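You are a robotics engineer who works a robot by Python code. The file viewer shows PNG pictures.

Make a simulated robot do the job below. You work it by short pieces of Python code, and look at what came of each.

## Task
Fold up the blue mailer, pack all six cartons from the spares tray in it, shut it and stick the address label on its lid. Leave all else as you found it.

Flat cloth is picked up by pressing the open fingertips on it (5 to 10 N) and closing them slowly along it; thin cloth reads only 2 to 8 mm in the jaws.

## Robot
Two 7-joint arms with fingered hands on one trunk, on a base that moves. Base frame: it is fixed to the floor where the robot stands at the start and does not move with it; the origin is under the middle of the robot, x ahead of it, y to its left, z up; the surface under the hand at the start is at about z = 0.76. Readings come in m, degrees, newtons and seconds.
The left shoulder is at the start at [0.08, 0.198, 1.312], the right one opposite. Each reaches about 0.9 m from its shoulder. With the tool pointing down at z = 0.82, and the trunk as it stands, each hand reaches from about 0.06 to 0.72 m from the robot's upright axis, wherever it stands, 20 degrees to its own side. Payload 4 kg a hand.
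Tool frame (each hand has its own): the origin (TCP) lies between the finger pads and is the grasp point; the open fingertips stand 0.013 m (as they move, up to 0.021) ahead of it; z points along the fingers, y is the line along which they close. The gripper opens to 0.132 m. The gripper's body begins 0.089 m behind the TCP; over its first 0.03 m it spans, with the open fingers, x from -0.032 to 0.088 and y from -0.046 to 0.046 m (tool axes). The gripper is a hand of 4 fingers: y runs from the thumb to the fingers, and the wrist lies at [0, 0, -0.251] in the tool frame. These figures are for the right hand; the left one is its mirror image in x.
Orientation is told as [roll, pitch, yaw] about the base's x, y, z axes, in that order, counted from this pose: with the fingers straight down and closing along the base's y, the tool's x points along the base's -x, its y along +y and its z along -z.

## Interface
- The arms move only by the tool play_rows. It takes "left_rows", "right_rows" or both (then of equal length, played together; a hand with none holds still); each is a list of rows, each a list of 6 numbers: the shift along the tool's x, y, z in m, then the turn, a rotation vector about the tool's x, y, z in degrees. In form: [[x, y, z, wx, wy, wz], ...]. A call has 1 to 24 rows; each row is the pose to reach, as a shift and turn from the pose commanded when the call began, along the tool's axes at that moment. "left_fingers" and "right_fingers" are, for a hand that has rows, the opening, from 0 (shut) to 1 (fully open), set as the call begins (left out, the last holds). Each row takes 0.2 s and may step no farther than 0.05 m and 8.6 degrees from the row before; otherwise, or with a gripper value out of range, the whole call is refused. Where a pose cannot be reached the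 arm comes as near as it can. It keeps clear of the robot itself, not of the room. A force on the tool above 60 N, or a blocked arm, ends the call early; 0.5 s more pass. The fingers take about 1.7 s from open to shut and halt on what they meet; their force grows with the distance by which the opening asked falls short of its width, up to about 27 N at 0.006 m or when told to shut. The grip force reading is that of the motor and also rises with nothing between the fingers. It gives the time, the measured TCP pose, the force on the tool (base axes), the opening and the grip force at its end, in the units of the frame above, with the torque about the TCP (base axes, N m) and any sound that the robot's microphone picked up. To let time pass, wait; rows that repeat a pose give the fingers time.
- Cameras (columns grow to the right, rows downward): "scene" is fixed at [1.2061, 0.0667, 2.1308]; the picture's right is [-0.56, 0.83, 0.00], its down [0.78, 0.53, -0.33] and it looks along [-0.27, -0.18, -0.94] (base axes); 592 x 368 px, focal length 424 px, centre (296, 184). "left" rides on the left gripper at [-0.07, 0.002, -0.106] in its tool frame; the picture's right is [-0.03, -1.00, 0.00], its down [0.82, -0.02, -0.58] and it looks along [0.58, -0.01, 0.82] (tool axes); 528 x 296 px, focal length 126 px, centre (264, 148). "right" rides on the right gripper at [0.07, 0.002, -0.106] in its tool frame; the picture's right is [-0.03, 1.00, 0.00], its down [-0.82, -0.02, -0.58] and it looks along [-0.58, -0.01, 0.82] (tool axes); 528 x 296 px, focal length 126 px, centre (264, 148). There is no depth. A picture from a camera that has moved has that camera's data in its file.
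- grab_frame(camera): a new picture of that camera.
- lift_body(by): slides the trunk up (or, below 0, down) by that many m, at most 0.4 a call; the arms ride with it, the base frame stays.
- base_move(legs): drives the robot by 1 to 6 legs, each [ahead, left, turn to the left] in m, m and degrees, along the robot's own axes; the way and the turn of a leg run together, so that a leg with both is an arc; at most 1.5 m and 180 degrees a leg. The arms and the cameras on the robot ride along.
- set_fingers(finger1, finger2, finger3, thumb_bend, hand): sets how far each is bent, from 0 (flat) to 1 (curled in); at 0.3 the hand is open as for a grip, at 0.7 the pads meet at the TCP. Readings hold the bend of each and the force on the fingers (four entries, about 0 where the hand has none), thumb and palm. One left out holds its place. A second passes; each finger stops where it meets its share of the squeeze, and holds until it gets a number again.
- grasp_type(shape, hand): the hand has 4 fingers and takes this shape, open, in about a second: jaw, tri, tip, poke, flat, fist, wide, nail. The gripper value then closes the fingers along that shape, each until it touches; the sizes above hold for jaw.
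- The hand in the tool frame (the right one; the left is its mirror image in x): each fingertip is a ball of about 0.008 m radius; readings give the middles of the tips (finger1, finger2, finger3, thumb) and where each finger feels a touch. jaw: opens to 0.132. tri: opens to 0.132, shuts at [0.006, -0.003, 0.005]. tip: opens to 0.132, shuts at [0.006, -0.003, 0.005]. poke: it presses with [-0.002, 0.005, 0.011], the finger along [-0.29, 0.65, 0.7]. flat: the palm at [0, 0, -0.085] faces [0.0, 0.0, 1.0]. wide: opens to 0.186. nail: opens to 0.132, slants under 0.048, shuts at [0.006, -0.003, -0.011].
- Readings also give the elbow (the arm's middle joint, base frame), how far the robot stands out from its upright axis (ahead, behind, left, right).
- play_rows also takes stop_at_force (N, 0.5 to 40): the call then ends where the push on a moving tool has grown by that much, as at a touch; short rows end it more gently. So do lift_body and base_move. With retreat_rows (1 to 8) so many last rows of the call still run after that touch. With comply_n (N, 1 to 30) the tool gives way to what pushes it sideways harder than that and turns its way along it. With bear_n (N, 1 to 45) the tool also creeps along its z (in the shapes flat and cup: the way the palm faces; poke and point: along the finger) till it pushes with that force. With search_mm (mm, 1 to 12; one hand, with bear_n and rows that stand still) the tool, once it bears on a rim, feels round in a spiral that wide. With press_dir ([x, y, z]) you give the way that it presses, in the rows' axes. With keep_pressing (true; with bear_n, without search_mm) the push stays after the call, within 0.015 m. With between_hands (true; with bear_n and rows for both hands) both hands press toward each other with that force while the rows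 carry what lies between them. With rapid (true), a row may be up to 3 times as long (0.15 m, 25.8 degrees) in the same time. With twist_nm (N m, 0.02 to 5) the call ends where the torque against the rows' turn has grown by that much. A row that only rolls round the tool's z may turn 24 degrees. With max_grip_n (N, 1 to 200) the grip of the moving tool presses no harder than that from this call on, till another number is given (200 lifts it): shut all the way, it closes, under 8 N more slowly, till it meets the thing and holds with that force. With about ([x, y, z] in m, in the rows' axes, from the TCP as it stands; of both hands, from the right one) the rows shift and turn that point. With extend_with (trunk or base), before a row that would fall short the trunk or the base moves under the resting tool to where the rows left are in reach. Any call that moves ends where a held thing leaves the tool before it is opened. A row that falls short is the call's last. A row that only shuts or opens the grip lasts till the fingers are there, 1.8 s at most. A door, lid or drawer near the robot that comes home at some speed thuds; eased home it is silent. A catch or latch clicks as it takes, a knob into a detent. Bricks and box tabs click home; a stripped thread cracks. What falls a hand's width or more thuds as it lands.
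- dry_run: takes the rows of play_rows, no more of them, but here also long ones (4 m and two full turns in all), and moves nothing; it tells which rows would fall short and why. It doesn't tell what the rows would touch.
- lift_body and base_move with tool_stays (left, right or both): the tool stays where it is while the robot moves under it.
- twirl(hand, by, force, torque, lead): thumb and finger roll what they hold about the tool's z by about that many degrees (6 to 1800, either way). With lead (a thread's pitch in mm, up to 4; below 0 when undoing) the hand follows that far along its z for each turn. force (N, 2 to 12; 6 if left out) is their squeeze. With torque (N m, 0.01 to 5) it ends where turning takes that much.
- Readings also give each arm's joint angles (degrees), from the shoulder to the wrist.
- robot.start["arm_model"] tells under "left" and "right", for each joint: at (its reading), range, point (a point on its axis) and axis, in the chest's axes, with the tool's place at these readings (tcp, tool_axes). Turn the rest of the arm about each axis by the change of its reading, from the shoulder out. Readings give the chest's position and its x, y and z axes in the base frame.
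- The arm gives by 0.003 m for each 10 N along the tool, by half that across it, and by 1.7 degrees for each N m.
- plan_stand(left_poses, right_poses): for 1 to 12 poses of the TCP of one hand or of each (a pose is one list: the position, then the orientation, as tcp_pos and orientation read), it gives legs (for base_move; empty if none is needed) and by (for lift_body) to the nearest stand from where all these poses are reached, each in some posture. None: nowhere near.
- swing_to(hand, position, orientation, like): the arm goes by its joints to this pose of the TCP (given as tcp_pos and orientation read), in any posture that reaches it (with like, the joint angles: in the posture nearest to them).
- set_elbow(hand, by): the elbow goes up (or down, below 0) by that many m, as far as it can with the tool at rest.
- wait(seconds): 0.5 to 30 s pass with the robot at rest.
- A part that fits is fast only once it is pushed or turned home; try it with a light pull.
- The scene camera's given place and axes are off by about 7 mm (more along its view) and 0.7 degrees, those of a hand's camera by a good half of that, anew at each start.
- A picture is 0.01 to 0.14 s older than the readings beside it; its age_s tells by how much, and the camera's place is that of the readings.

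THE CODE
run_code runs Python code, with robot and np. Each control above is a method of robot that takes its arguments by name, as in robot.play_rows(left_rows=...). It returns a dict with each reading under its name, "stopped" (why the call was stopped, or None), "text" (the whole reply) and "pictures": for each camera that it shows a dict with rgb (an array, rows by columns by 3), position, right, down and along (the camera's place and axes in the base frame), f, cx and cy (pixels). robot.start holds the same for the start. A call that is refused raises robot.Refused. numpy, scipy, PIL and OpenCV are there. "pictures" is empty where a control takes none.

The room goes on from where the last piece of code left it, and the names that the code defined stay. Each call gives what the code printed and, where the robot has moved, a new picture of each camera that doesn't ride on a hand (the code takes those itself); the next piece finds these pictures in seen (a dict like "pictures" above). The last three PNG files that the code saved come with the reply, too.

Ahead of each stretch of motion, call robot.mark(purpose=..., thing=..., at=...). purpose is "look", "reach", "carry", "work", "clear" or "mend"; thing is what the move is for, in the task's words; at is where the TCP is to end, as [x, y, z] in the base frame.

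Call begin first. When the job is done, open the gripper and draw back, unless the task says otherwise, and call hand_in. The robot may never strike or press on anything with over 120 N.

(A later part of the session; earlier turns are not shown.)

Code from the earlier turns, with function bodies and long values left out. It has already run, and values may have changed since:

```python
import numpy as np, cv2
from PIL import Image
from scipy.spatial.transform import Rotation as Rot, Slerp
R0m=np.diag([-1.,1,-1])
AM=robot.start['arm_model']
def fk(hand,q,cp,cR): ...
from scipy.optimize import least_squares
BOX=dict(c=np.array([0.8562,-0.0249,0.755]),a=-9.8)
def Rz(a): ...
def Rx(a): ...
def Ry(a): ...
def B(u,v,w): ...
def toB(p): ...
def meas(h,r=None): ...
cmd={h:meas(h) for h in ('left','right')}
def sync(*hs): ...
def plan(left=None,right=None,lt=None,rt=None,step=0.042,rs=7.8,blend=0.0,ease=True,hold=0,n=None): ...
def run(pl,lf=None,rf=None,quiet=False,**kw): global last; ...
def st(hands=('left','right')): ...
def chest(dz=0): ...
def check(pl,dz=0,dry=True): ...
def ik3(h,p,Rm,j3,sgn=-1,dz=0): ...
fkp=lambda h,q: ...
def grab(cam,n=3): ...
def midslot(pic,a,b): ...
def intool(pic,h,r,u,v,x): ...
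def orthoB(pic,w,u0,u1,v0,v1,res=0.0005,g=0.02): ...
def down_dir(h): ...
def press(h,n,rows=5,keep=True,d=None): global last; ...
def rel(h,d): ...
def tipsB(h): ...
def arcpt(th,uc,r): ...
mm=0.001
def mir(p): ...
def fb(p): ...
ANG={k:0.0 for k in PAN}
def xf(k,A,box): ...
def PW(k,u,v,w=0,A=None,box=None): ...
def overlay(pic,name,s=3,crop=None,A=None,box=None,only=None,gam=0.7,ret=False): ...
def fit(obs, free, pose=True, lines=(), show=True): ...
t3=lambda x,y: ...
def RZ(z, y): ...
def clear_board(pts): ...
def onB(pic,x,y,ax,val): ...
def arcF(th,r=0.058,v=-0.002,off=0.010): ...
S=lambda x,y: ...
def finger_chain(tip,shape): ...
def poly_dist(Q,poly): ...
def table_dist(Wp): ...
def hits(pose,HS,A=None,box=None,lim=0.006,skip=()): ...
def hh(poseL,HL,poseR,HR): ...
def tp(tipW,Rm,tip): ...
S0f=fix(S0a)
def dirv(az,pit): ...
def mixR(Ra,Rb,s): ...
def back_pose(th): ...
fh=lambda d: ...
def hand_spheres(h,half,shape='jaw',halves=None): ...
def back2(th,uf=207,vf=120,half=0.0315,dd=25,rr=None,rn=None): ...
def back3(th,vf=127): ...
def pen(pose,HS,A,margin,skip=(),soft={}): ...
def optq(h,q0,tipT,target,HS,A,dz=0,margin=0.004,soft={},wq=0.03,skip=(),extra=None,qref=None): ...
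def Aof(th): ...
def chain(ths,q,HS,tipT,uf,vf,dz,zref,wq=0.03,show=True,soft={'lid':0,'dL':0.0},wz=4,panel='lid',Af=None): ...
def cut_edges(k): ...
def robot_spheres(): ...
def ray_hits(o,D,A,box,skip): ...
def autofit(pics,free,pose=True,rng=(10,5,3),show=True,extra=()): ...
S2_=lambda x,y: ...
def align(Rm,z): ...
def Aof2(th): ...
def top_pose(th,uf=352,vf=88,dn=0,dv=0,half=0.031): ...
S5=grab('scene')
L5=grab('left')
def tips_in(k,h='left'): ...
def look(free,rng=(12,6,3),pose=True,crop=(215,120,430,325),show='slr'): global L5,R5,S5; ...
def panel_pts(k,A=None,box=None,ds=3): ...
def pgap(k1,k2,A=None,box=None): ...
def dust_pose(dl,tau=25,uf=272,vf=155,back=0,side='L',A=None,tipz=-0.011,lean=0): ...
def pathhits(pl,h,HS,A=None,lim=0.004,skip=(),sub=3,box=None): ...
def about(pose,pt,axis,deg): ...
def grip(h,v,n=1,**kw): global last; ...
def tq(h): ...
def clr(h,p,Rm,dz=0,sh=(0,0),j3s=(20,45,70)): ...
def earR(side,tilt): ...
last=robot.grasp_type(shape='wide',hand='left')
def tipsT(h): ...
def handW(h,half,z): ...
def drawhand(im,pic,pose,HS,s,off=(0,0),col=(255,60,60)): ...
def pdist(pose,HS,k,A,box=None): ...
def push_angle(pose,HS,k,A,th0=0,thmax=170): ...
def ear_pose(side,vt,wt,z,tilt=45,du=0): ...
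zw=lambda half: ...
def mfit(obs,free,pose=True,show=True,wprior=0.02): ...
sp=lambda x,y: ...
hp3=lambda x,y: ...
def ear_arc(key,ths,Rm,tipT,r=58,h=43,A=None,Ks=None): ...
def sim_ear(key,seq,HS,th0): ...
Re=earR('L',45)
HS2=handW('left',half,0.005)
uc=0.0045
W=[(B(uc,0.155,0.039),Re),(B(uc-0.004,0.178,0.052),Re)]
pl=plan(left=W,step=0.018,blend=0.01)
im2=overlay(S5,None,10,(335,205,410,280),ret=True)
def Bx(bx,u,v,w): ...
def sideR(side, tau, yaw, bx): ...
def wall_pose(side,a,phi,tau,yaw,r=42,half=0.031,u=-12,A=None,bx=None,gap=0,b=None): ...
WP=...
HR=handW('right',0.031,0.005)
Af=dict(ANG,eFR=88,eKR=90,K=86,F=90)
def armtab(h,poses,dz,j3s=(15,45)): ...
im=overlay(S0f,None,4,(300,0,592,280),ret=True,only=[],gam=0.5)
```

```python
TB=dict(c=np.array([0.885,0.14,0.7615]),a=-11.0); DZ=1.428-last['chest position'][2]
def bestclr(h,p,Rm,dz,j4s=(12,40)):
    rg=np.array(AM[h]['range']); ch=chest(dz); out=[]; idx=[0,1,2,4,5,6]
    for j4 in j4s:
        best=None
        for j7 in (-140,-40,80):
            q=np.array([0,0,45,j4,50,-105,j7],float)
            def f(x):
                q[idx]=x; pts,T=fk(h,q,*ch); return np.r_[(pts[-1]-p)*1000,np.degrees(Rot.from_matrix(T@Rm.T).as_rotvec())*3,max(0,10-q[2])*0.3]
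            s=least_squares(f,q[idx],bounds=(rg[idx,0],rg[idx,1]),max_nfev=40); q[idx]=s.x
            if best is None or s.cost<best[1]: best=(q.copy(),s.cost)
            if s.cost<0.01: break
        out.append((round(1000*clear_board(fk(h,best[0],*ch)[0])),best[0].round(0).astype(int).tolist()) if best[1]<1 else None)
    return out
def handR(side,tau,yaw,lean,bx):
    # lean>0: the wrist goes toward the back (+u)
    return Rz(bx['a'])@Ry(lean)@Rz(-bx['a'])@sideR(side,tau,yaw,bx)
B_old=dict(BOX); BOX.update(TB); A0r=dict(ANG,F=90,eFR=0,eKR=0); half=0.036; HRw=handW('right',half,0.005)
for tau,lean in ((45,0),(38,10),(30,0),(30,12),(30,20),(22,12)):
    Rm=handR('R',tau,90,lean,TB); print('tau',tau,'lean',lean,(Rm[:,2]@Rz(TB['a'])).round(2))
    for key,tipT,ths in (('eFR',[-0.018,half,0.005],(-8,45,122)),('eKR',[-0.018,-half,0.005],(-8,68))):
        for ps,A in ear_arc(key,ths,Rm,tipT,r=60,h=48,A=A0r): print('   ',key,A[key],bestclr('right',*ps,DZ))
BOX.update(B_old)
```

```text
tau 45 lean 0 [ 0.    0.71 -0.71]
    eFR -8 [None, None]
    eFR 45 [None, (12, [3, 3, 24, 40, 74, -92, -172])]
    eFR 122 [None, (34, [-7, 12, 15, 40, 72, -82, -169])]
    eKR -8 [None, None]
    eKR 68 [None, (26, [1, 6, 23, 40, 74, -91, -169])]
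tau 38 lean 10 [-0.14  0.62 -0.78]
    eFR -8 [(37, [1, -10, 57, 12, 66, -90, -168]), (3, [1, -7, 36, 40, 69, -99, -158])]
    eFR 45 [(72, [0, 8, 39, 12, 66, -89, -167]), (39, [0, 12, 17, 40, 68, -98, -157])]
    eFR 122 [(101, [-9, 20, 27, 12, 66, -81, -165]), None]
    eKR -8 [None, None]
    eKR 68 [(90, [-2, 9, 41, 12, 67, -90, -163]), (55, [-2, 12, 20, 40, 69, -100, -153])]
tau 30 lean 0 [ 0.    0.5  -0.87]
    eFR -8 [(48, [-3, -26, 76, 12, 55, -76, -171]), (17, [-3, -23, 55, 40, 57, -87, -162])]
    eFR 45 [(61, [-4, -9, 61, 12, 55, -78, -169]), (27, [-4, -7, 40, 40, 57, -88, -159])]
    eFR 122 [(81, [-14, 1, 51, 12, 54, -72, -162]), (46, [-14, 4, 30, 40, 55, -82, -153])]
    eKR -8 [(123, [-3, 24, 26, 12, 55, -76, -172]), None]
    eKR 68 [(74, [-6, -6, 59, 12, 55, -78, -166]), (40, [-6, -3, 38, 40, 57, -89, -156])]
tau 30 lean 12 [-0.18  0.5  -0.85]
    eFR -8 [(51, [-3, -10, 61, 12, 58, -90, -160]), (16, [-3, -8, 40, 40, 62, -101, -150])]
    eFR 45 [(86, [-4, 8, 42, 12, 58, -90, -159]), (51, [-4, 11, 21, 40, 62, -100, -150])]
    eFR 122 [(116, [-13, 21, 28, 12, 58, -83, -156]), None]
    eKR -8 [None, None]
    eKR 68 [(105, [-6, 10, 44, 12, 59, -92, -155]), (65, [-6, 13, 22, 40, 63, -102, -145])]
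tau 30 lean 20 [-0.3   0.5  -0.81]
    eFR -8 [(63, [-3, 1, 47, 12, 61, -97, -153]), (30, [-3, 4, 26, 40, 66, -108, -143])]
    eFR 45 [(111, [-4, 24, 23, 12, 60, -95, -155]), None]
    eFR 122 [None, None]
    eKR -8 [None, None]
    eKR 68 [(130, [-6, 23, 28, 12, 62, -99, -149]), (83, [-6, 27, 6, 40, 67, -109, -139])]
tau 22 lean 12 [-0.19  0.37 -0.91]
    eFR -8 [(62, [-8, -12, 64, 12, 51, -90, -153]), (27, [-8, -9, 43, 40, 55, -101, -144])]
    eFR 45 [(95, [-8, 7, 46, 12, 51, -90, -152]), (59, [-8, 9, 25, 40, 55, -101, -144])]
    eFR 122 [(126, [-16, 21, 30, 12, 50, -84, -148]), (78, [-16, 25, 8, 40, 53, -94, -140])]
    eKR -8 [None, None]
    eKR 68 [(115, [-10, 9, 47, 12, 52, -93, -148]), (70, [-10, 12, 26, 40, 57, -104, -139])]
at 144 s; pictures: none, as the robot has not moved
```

```python
sync('left'); Rh=earR('L',12); hold=(B(-0.0828,0.045,0.046),Rh)
HLw=handW('left',0.025,0.005)
W=[(B(-0.025,0.172,0.112),earR('L',36)),(B(-0.078,0.085,0.122),earR('L',18)),(B(-0.085,0.054,0.088),Rh),(B(-0.084,0.045,0.046),Rh)]
pl=plan(left=W,blend=0.02); check(pl); print(pathhits(pl,'left',HS2,lim=0.01),pathhits(pl,'left',HLw,lim=0.01))
robot.mark(purpose='reach',thing='front wall of the blue mailer',at=hold[0].tolist())
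run(pl,lf=0.17)
look(['F'],pose=False,rng=(6,3,2),show='l'); tips_in('F','left')
```

```text
left 8 rows; ik err [0.004 0.001 0.217] q end [ -21.   -8.   12.   92.   47. -112. -121.]
every row is in reach
left fingertips at the last pose, as now bent (base frame): [[0.744, 0.061, 0.8], [0.737, 0.026, 0.807], [0.808, 0.013, 0.807], [0.815, 0.048, 0.799]]
{} {}
t 145.9 stopped: None | chest z 1.3839 |  []
  left B [-0.0891  0.0444  0.0493] err mm [-5.1 -0.6  3.3] 0.6deg F_B [ 0.3  0.8 -0.5] open 0.0305 gf 0.1 ff [0.1, 0.0, 0.0, 0.0, 0.1, 0.1] q [-21.7, -8.7, 12.3, 93.8, 48.7, -113.9, -119.2]
box [ 0.8528 -0.0234  0.7615] -10.79 F=84.9(0.2) n 199 med res 0.23
[[-125.0, 61.0, -27.0], [-133.0, 26.0, -25.0], [-128.0, 26.0, 19.0], [-120.0, 61.0, 20.0]]
at 146 s; pictures: scene, l.png
```

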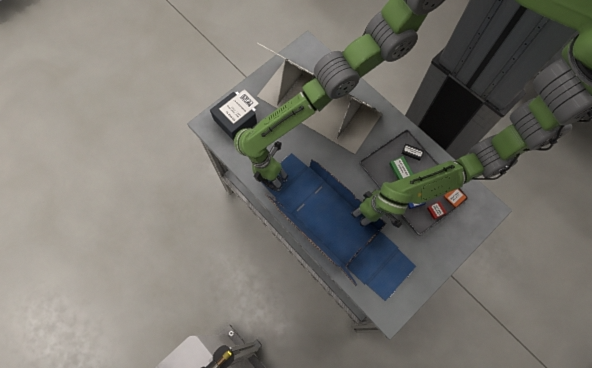

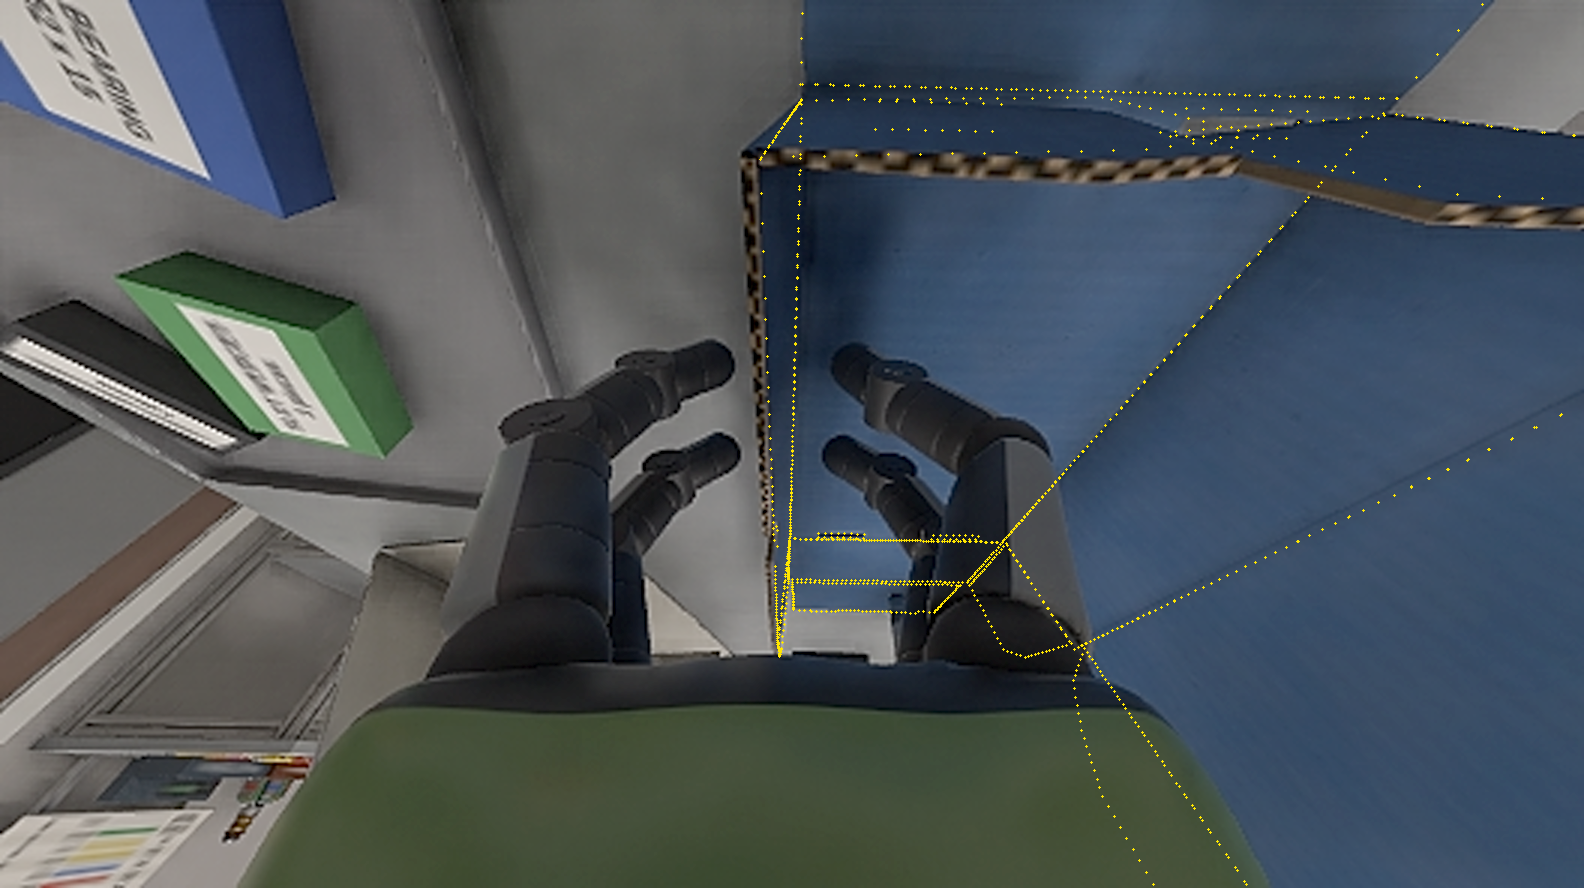

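```python
sync('left')
robot.mark(purpose='work',thing='front wall of the blue mailer',at=hold[0].tolist())
pl=plan(left=[hold],n=2,hold=1); run(pl,lf=0.0); st(('right',)); print(tipsT('left'))
ANG['F']=90; look(['F','K'],pose=True,rng=(6,3,2),show='sl'); tips_in('F','left')
```

```text
t 147.0 stopped: None | chest z 1.3839 |  []
  left B [-0.08    0.0452  0.0441] err mm [ 2.8  0.2 -1.9] 0.3deg F_B [-0.9 -0.1  0.3] open 0.0032 gf 0.9 ff [1.1, 0.0, 0.0, 0.0, 0.0, 0.0] q [-21.3, -7.7, 11.7, 92.6, 47.6, -112.5, -120.0]
t 147.0 stopped: None | chest z 1.3839 |  []
  right B [ 0.0416 -0.2346  0.0132] err mm [ 6.2 -0.7 -0.2] 0.5deg F_B [ 1.2 -0.7 28.9] open 0.0 gf 26.6 ff [0.0, 0.0, 0.0, 0.0, 0.1, 0.0] q [15.7, 13.9, 41.5, 14.1, 43.5, -94.1, -97.4]
  board clearance 0.075
[[-0.018   0.0126  0.006 ]
 [ 0.0179  0.0153  0.0055]
 [ 0.0183 -0.0099  0.0071]
 [-0.0184 -0.0089  0.0051]]
box [ 0.8503 -0.0232  0.7615] -11.24 F=91.2(0.6) K=76.8(0.1) n 174 med res 0.38
[[-116.0, 61.0, -10.0], [-124.0, 26.0, -12.0], [-123.0, 26.0, 13.0], [-117.0, 62.0, 11.0]]
at 147 s; pictures: scene, s.png, l.png
```

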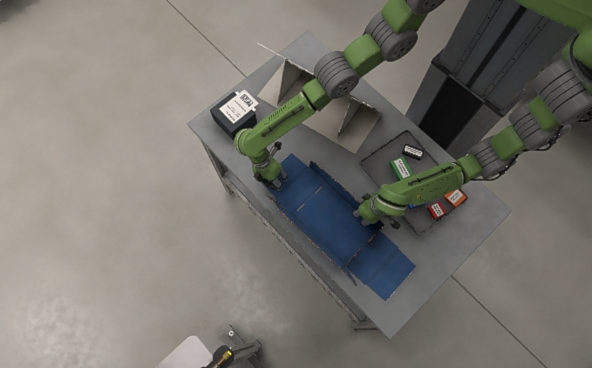

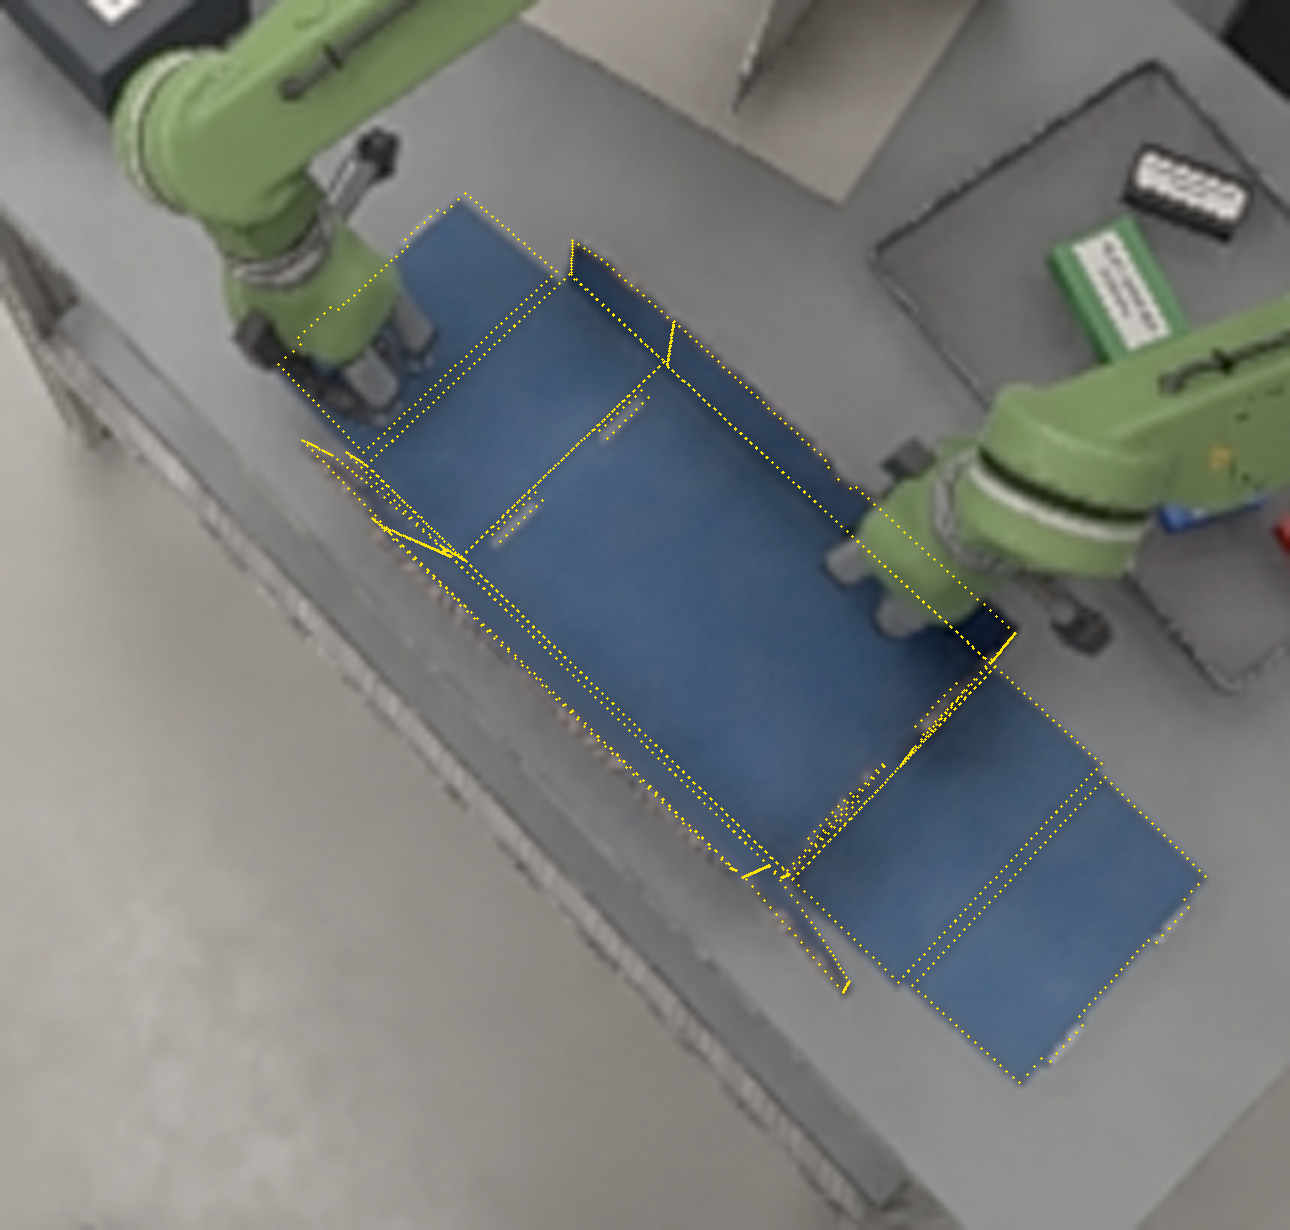

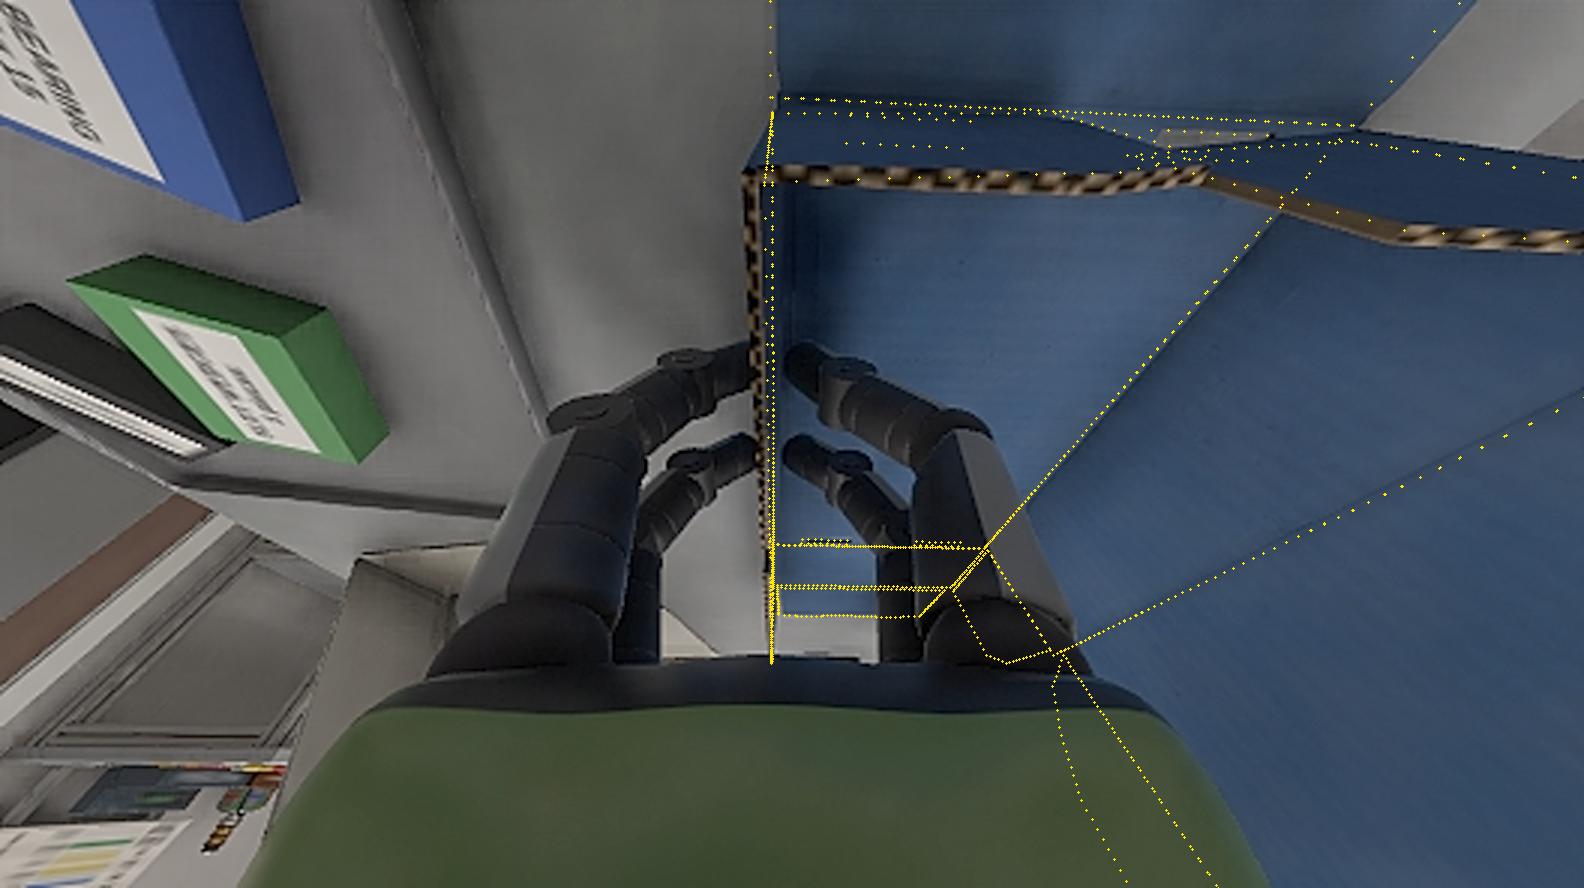

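```python
BOX.update(c=np.array([0.8528,-0.0234,0.7615]),a=-10.78); ANG.update(K=77.4)
last=robot.wait(seconds=0.5); st(('left',)); print(tipsT('left'))
look(['F'],pose=False,rng=(6,3,2),show='l'); tips_in('F','left')
```

```text
t 147.6 stopped: None | chest z 1.3839 |  []
  left B [-0.0807  0.046   0.0435] err mm [ 2.1  1.  -2.5] 0.5deg F_B [-1.2 -0.8 -0.4] open 0.003 gf 27.0 ff [22.6, 20.6, 20.6, 0.0, 21.4, 0.1] q [-21.3, -7.7, 11.7, 92.5, 47.5, -112.4, -120.0]
[[-0.0178  0.0078  0.0044]
 [ 0.0181  0.0091  0.0027]
 [ 0.0181 -0.003   0.0024]
 [-0.0195 -0.0039  0.0028]]
box [ 0.8528 -0.0234  0.7615] -10.79 F=89.4(0.3) n 161 med res 0.27
[[-117.0, 63.0, -7.0], [-126.0, 28.0, -8.0], [-126.0, 28.0, 4.0], [-118.0, 65.0, 5.0]]
at 148 s; pictures: scene, l.png
```

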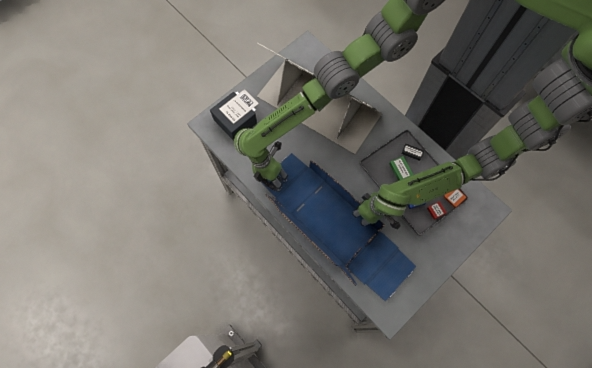

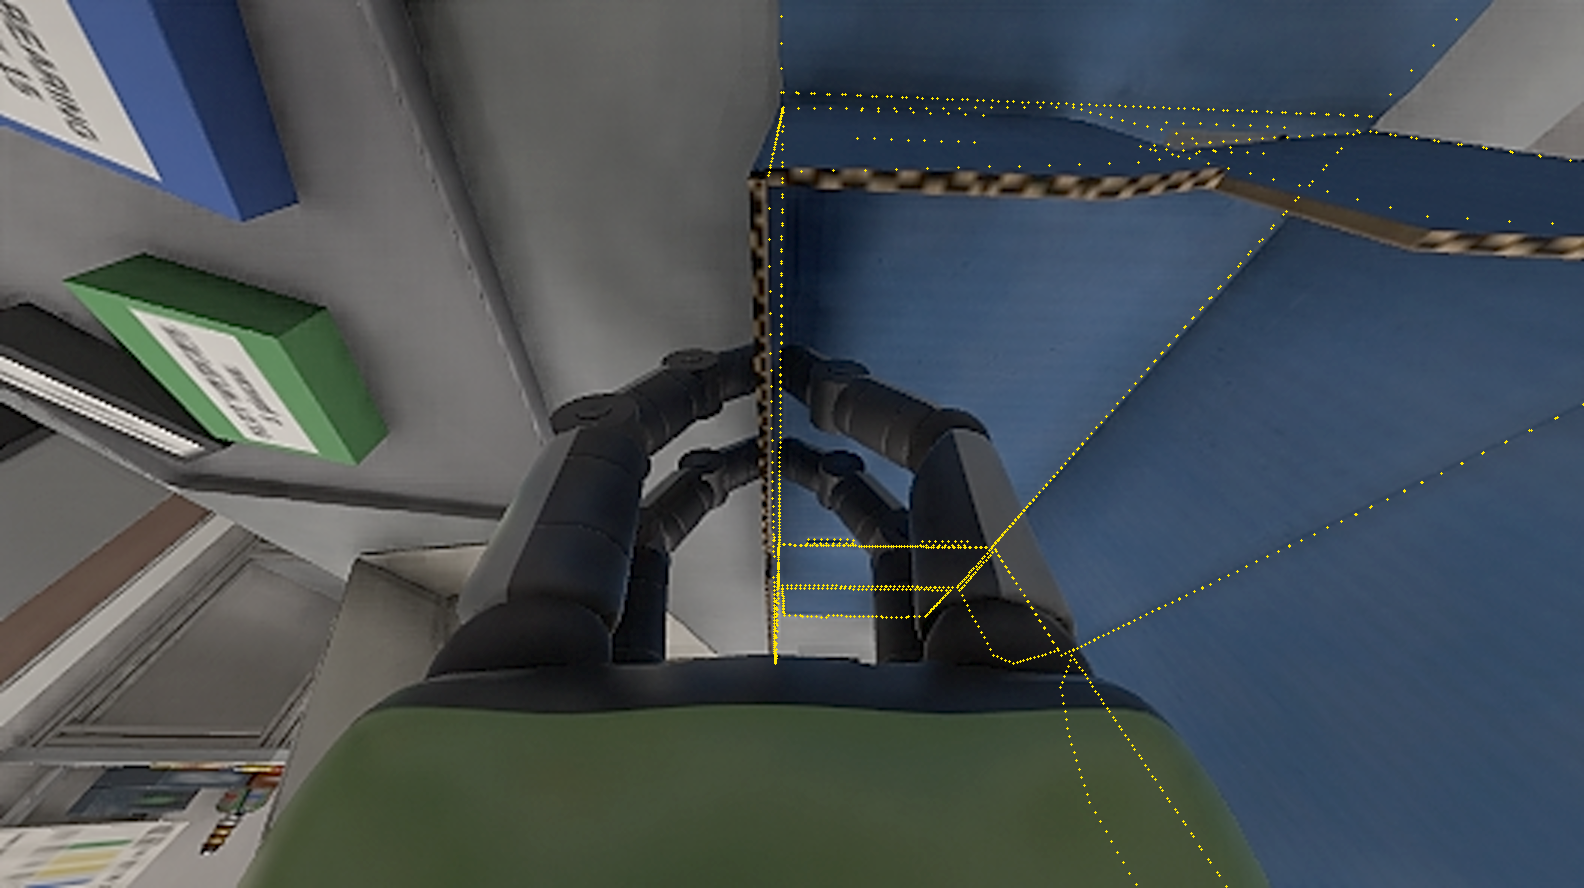

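```python
sync('left'); print(last['trunk travel left (down, up)'])
robot.mark(purpose='clear',thing='right flap of the blue mailer',at=(meas('right')[0]+[0,0,0.044]).tolist())
last=robot.lift_body(by=0.044,tool_stays='left'); st(); print(last['trunk travel left (down, up)'])
hold0=cmd['left']; sync('right')
```

```text
[-0.797, 0.043]
t 148.9 stopped: None | chest z 1.428 |  []
  left B [-0.0796  0.0436  0.0434] err mm [ 1.2 -2.4 -0.1] 0.0deg F_B [ 0.2 -0.4 -0.6] open 0.0029 gf 26.9 ff [22.9, 21.9, 21.8, 0.0, 22.8, 0.0] q [-21.3, -6.0, 8.9, 85.8, 42.4, -101.5, -126.8]
  right B [ 0.0342 -0.2328  0.0412] err mm [-1.1  1.  27.8] 0.2deg F_B [ 0.4 -0.1 -0.2] open 0.0 gf 26.8 ff [0.0, 0.1, 0.0, 0.0, 0.0, 0.0] q [15.5, 13.5, 40.6, 13.2, 42.4, -91.7, -98.8]
  board clearance 0.100
[-0.84, 0.0]
at 149 s; pictures: scene
```

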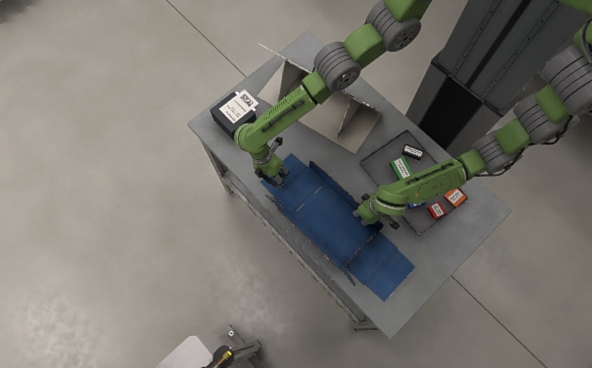

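```python
B0=dict(c=BOX['c']+Rz(BOX['a'])@np.array([0.0012,-0.0024,0]),a=BOX['a']); BOX.update(TB)
A0r=dict(ANG,eFR=0,eKR=0); h1=0.028; HR1=handW('right',h1,0.005)
RF=lambda th:handR('R',30,84,np.interp(th,[0,60,100],[18,8,0]),BOX)
seqF=ear_arc('eFR',[-9,5,25,45,65,85,100,112,124],RF,[-0.018,h1,0.005],r=[52,52,53,54,55,57,59,61,63],h=46,A=A0r); sim_ear('eFR',seqF,HR1,0)
for i in (0,3,5,8): print(bestclr('right',*seqF[i][0],0))
pre=(seqF[0][0][0]+Rz(TB['a'])@np.array([0,-0.035,0.012]),seqF[0][0][1]); print(bestclr('right',*pre,0))
BOX.update(B0)
def carry(pose,b0,b1): Q=Rz(b1['a']-b0['a']); return (b1['c']+Q@(pose[0]-b0['c']),Q@pose[1])
def mixB(b0,b1,t): return dict(c=b0['c']*(1-t)+b1['c']*t,a=b0['a']*(1-t)+b1['a']*t)
hl=meas('left'); sync('left')
pl=plan(left=[carry(cmd['left'],B0,TB)],right=[pre],n=13); check(pl)
for i in range(13):
    t=np.linalg.norm(pl['left'][i][0]-hl[0])/np.linalg.norm(pl['left'][-1][0]-hl[0]); print(i,fh(hits(pl['right'][i],HR1,A0r,mixB(B0,TB,t),lim=0.012)),end=' ')
```

```text
-9 -> 0 None [ -78. -193.   32.] {'AR/f4.tip': 3.3, 'BR/f4.d': 7.9, 'BR/f4.tip': 1.4, 'CR/f4.d': 7.0, 'CR/f4.tip': 1.4, 'table/f4.tip': 3.5}
5 -> 6 ('f2.tip', [-128.0, -175.0, -11.0]) [ -65. -196.   32.] {'AR/f4.tip': 5.6, 'BR/f4.tip': 2.6, 'CR/f4.d': 7.8, 'CR/f4.tip': 2.1, 'table/f4.tip': 4.2}
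25 -> 26 ('f2.tip', [-128.0, -176.0, -11.0]) [ -45. -196.   34.] {'AR/f4.tip': 7.7, 'BR/f4.tip': 5.2, 'CR/f4.tip': 4.9, 'table/f4.tip': 7.0}
45 -> 46 ('f2.tip', [-128.0, -177.0, -10.0]) [ -27. -189.   36.] {'AR/f4.tip': 8.0, 'BR/f4.tip': 7.8}
65 -> 66 ('f2.tip', [-128.0, -178.0, -10.0]) [ -12. -176.   37.] {}
85 -> 86 ('f2.tip', [-128.0, -180.0, -11.0]) [  -0. -159.   39.] {}
100 -> 101 ('f2.tip', [-128.0, -182.0, -11.0]) [   4. -144.   41.] {}
112 -> 113 ('f2.tip', [-128.0, -184.0, -11.0]) [   4. -130.   41.] {}
124 -> 125 ('f2.tip', [-128.0, -186.0, -11.0]) [   2. -117.   40.] {}
[(53, [-4, -6, 56, 12, 60, -95, -148]), (19, [-4, -4, 35, 40, 64, -106, -138])]
[(71, [-4, -1, 52, 12, 58, -88, -154]), (37, [-4, 2, 31, 40, 61, -98, -144])]
[(74, [-9, -2, 54, 12, 55, -78, -157]), (40, [-9, 1, 33, 40, 57, -88, -148])]
[(74, [-15, -2, 55, 12, 54, -71, -156]), (40, [-15, 0, 33, 40, 55, -81, -147])]
[(55, [1, -9, 60, 12, 60, -100, -149]), (21, [1, -7, 39, 40, 66, -111, -139])]
left 13 rows; ik err [0.    0.    0.226] q end [   9.  -10.    9.   90.   47. -110. -152.]
right 13 rows; ik err [0.001 0.    0.037] q end [   1.   -9.   51.   26.   63. -105. -144.]
every row is in reach
left fingertips at the last pose, as now bent (base frame): [[0.809, 0.221, 0.797], [0.802, 0.187, 0.806], [0.814, 0.184, 0.806], [0.821, 0.22, 0.798]]
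right fingertips at the last pose, as now bent (base frame): [[0.752, -0.079, 0.795], [0.768, -0.051, 0.811], [0.776, -0.054, 0.809], [0.76, -0.084, 0.794]]
0 {} 1 {} 2 {} 3 {} 4 {} 5 {} 6 {} 7 {} 8 {'eFR/f2.d': 10.6, 'eFR/f2.tip': 10.3} 9 {'eFR/f2.m': 11.6, 'eFR/f2.d': 3.0, 'eFR/f2.tip': 0.2} 10 {'eFR/f2.d': 3.8, 'eFR/f2.tip': -4.2} 11 {'eFR/f2.d': 10.6, 'eFR/f2.tip': 4.3} 12 {'eFR/f2.tip': 9.0}
at 149 s; pictures: scene
```

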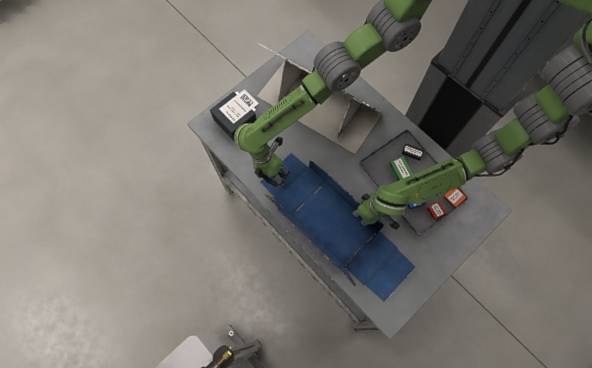

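```python
BOX.update(TB); seqF=ear_arc('eFR',[-9,5,25,45,65,85,100,112,124],RF,[-0.018,h1,0.005],r=[52,52,53,54,55,57,59,61,63],h=[52][0],A=A0r)
pre=(seqF[0][0][0]+Rz(TB['a'])@np.array([0,-0.047,0.008]),seqF[0][0][1]); BOX.update(B0)
pl=plan(left=[carry(cmd['left'],B0,TB)],right=[pre],n=13); plL=plan(left=[carry(cmd['left'],B0,TB)],n=10,hold=3); pl['left']=plL['left']; check(pl)
for i in range(13):
    t=np.linalg.norm(pl['left'][i][0]-hl[0])/np.linalg.norm(pl['left'][-1][0]-hl[0]); print(i,fh(hits(pl['right'][i],HR1,A0r,mixB(B0,TB,t),lim=0.012)),end=' ')
robot.mark(purpose='carry',thing='blue mailer',at=pl['left'][-1][0].tolist())
run(pl,rf=(2*h1-0.016)/0.132)
BOX.update(carry_box:=dict(c=TB['c']+(meas('left')[0]-cmd['left'][0])*[1,1,0],a=TB['a']))
look(None,crop=(280,150,470,350))
```

```text
left 13 rows; ik err [0.    0.    0.228] q end [   9.  -10.    9.   90.   47. -110. -152.]
right 13 rows; ik err [0.001 0.001 0.038] q end [   3.   -9.   52.   25.   63. -107. -145.]
every row is in reach
left fingertips at the last pose, as now bent (base frame): [[0.809, 0.221, 0.797], [0.802, 0.187, 0.806], [0.814, 0.184, 0.806], [0.821, 0.22, 0.798]]
right fingertips at the last pose, as now bent (base frame): [[0.75, -0.091, 0.798], [0.766, -0.063, 0.813], [0.774, -0.066, 0.811], [0.758, -0.096, 0.796]]
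0 {} 1 {} 2 {} 3 {} 4 {} 5 {} 6 {} 7 {} 8 {} 9 {} 10 {} 11 {} 12 {} t 152.4 stopped: None | chest z 1.4248 |  []
  left B [-0.083   0.2172  0.0429] err mm [-2.2  2.  -0.5] 0.2deg F_B [ 0.1 -0.3  0.1] open 0.0026 gf 27.8 ff [23.7, 21.7, 21.6, 0.0, 23.8, 0.0] q [9.3, -10.5, 10.1, 89.5, 47.5, -110.6, -152.6]
  right B [-0.0797 -0.0707  0.0459] err mm [-1.   0.3 -0.1] 0.2deg F_B [-0.6 -0.7 -0.7] open 0.0397 gf 0.0 ff [0.0, 0.0, 0.0, 0.1, 0.0, 0.1] q [2.9, -9.9, 50.2, 29.5, 63.6, -108.7, -143.0]
  board clearance 0.031
at 152 s; pictures: scene, s.png, l.png, r.png
```

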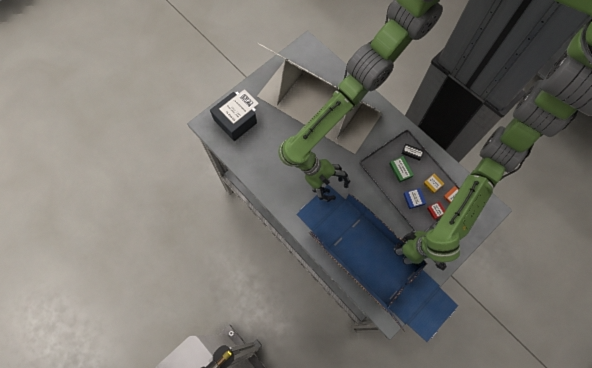

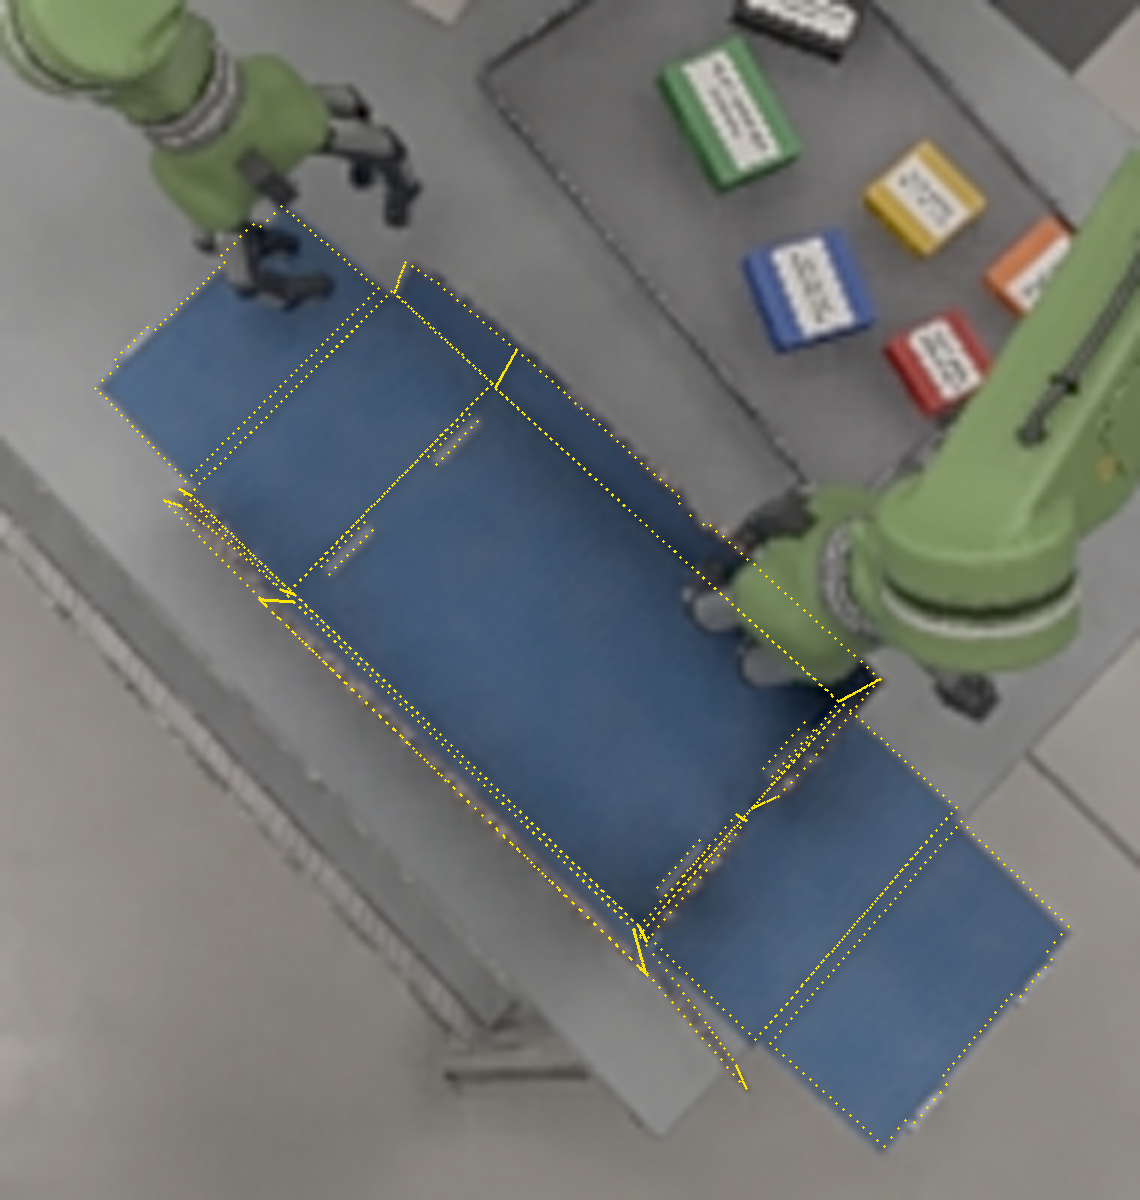

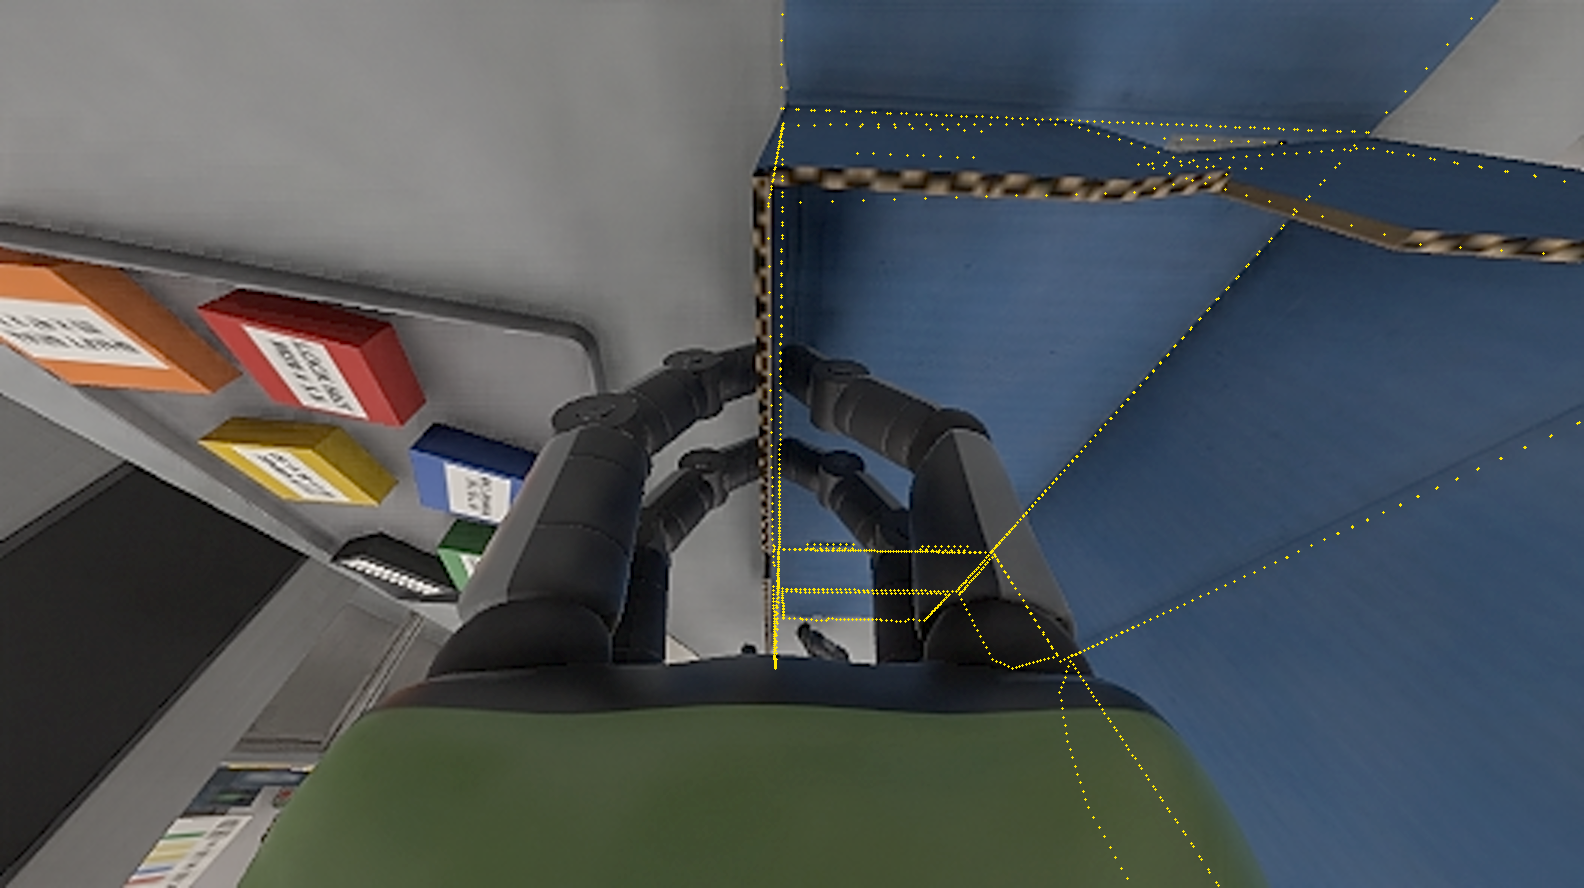

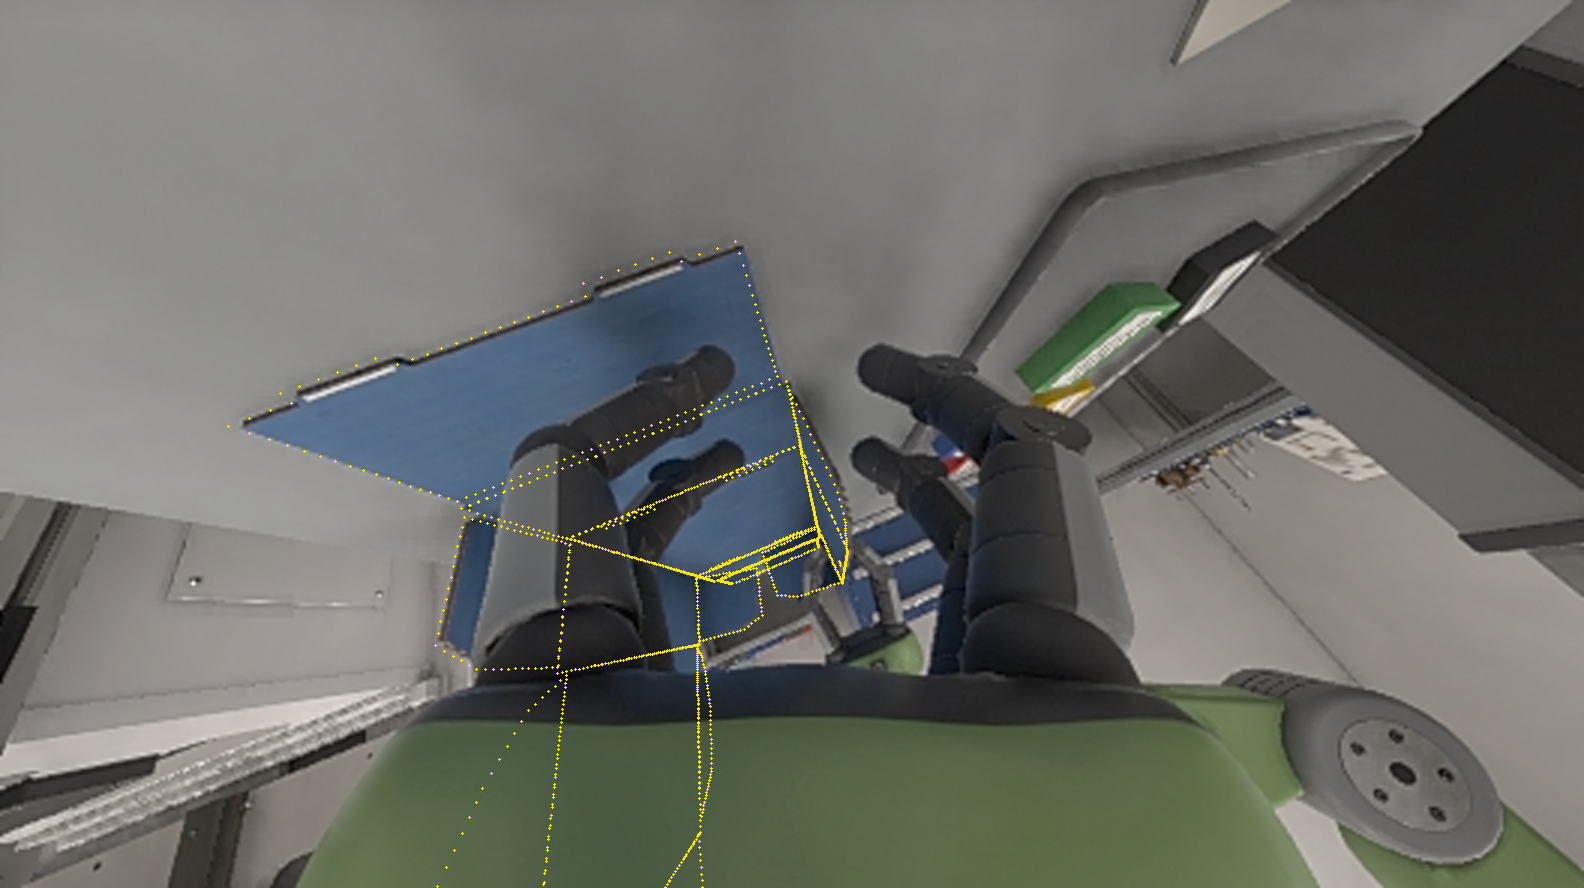

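```python
BOX['c']=B(-0.0005,0.0025,0)
seqF=ear_arc('eFR',[-9,5,25,45,65,85,100,112,124],RF,[-0.018,h1,0.005],r=[52,52,53,54,55,57,59,61,63],h=52,A=A0r)
W=[s[0] for s in seqF]; pl=plan(right=W,step=0.022,blend=0.006); n=len(pl['right']); print(pathhits(pl,'right',HR1,A=A0r,lim=0.005,skip=('eFR',)))
sync('left'); pl['left']=plan(left=[(cmd['left'][0]-[0,0,0.0025],cmd['left'][1])],n=2,hold=n-2)['left']; check(pl)
robot.mark(purpose='work',thing='front right ear of the blue mailer',at=W[-1][0].tolist())
run(pl)
CR=(280,150,470,350); ANG['eFR']=124; look(None,crop=CR,show='sr')
```

```text
{}
right 10 rows; ik err [0.001 0.    0.031] q end [ -16.   -3.   42.   34.   54.  -80. -147.]
left 10 rows; ik err [0.    0.    0.304] q end [   9.  -10.   10.   89.   47. -110. -153.]
every row is in reach
left fingertips at the last pose, as now bent (base frame): [[0.809, 0.221, 0.795], [0.802, 0.187, 0.803], [0.814, 0.184, 0.803], [0.821, 0.22, 0.795]]
right fingertips at the last pose, as now bent (base frame): [[0.832, 0.025, 0.796], [0.842, 0.054, 0.814], [0.896, 0.039, 0.811], [0.886, 0.009, 0.792]]
t 154.9 stopped: None | chest z 1.4249 |  []
  right B [ 0.0028 -0.1166  0.0462] err mm [ 0.8  0.4 -0.3] 0.3deg F_B [ 0.1 -0.2 -0.5] open 0.0391 gf 0.2 ff [0.0, 1.1, 0.1, 0.0, 0.0, 0.0] q [-15.5, -2.8, 40.8, 35.4, 54.2, -80.7, -146.7]
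  left B [-0.0796  0.045   0.042 ] err mm [0.7 1.6 1.6] 0.2deg F_B [-0.6  1.1  3.9] open 0.0024 gf 26.8 ff [25.7, 22.1, 24.5, 0.0, 22.9, 0.0] q [9.4, -10.4, 10.0, 89.4, 47.3, -110.2, -152.8]
  board clearance 0.044
at 155 s; pictures: scene, s.png, r.png
```

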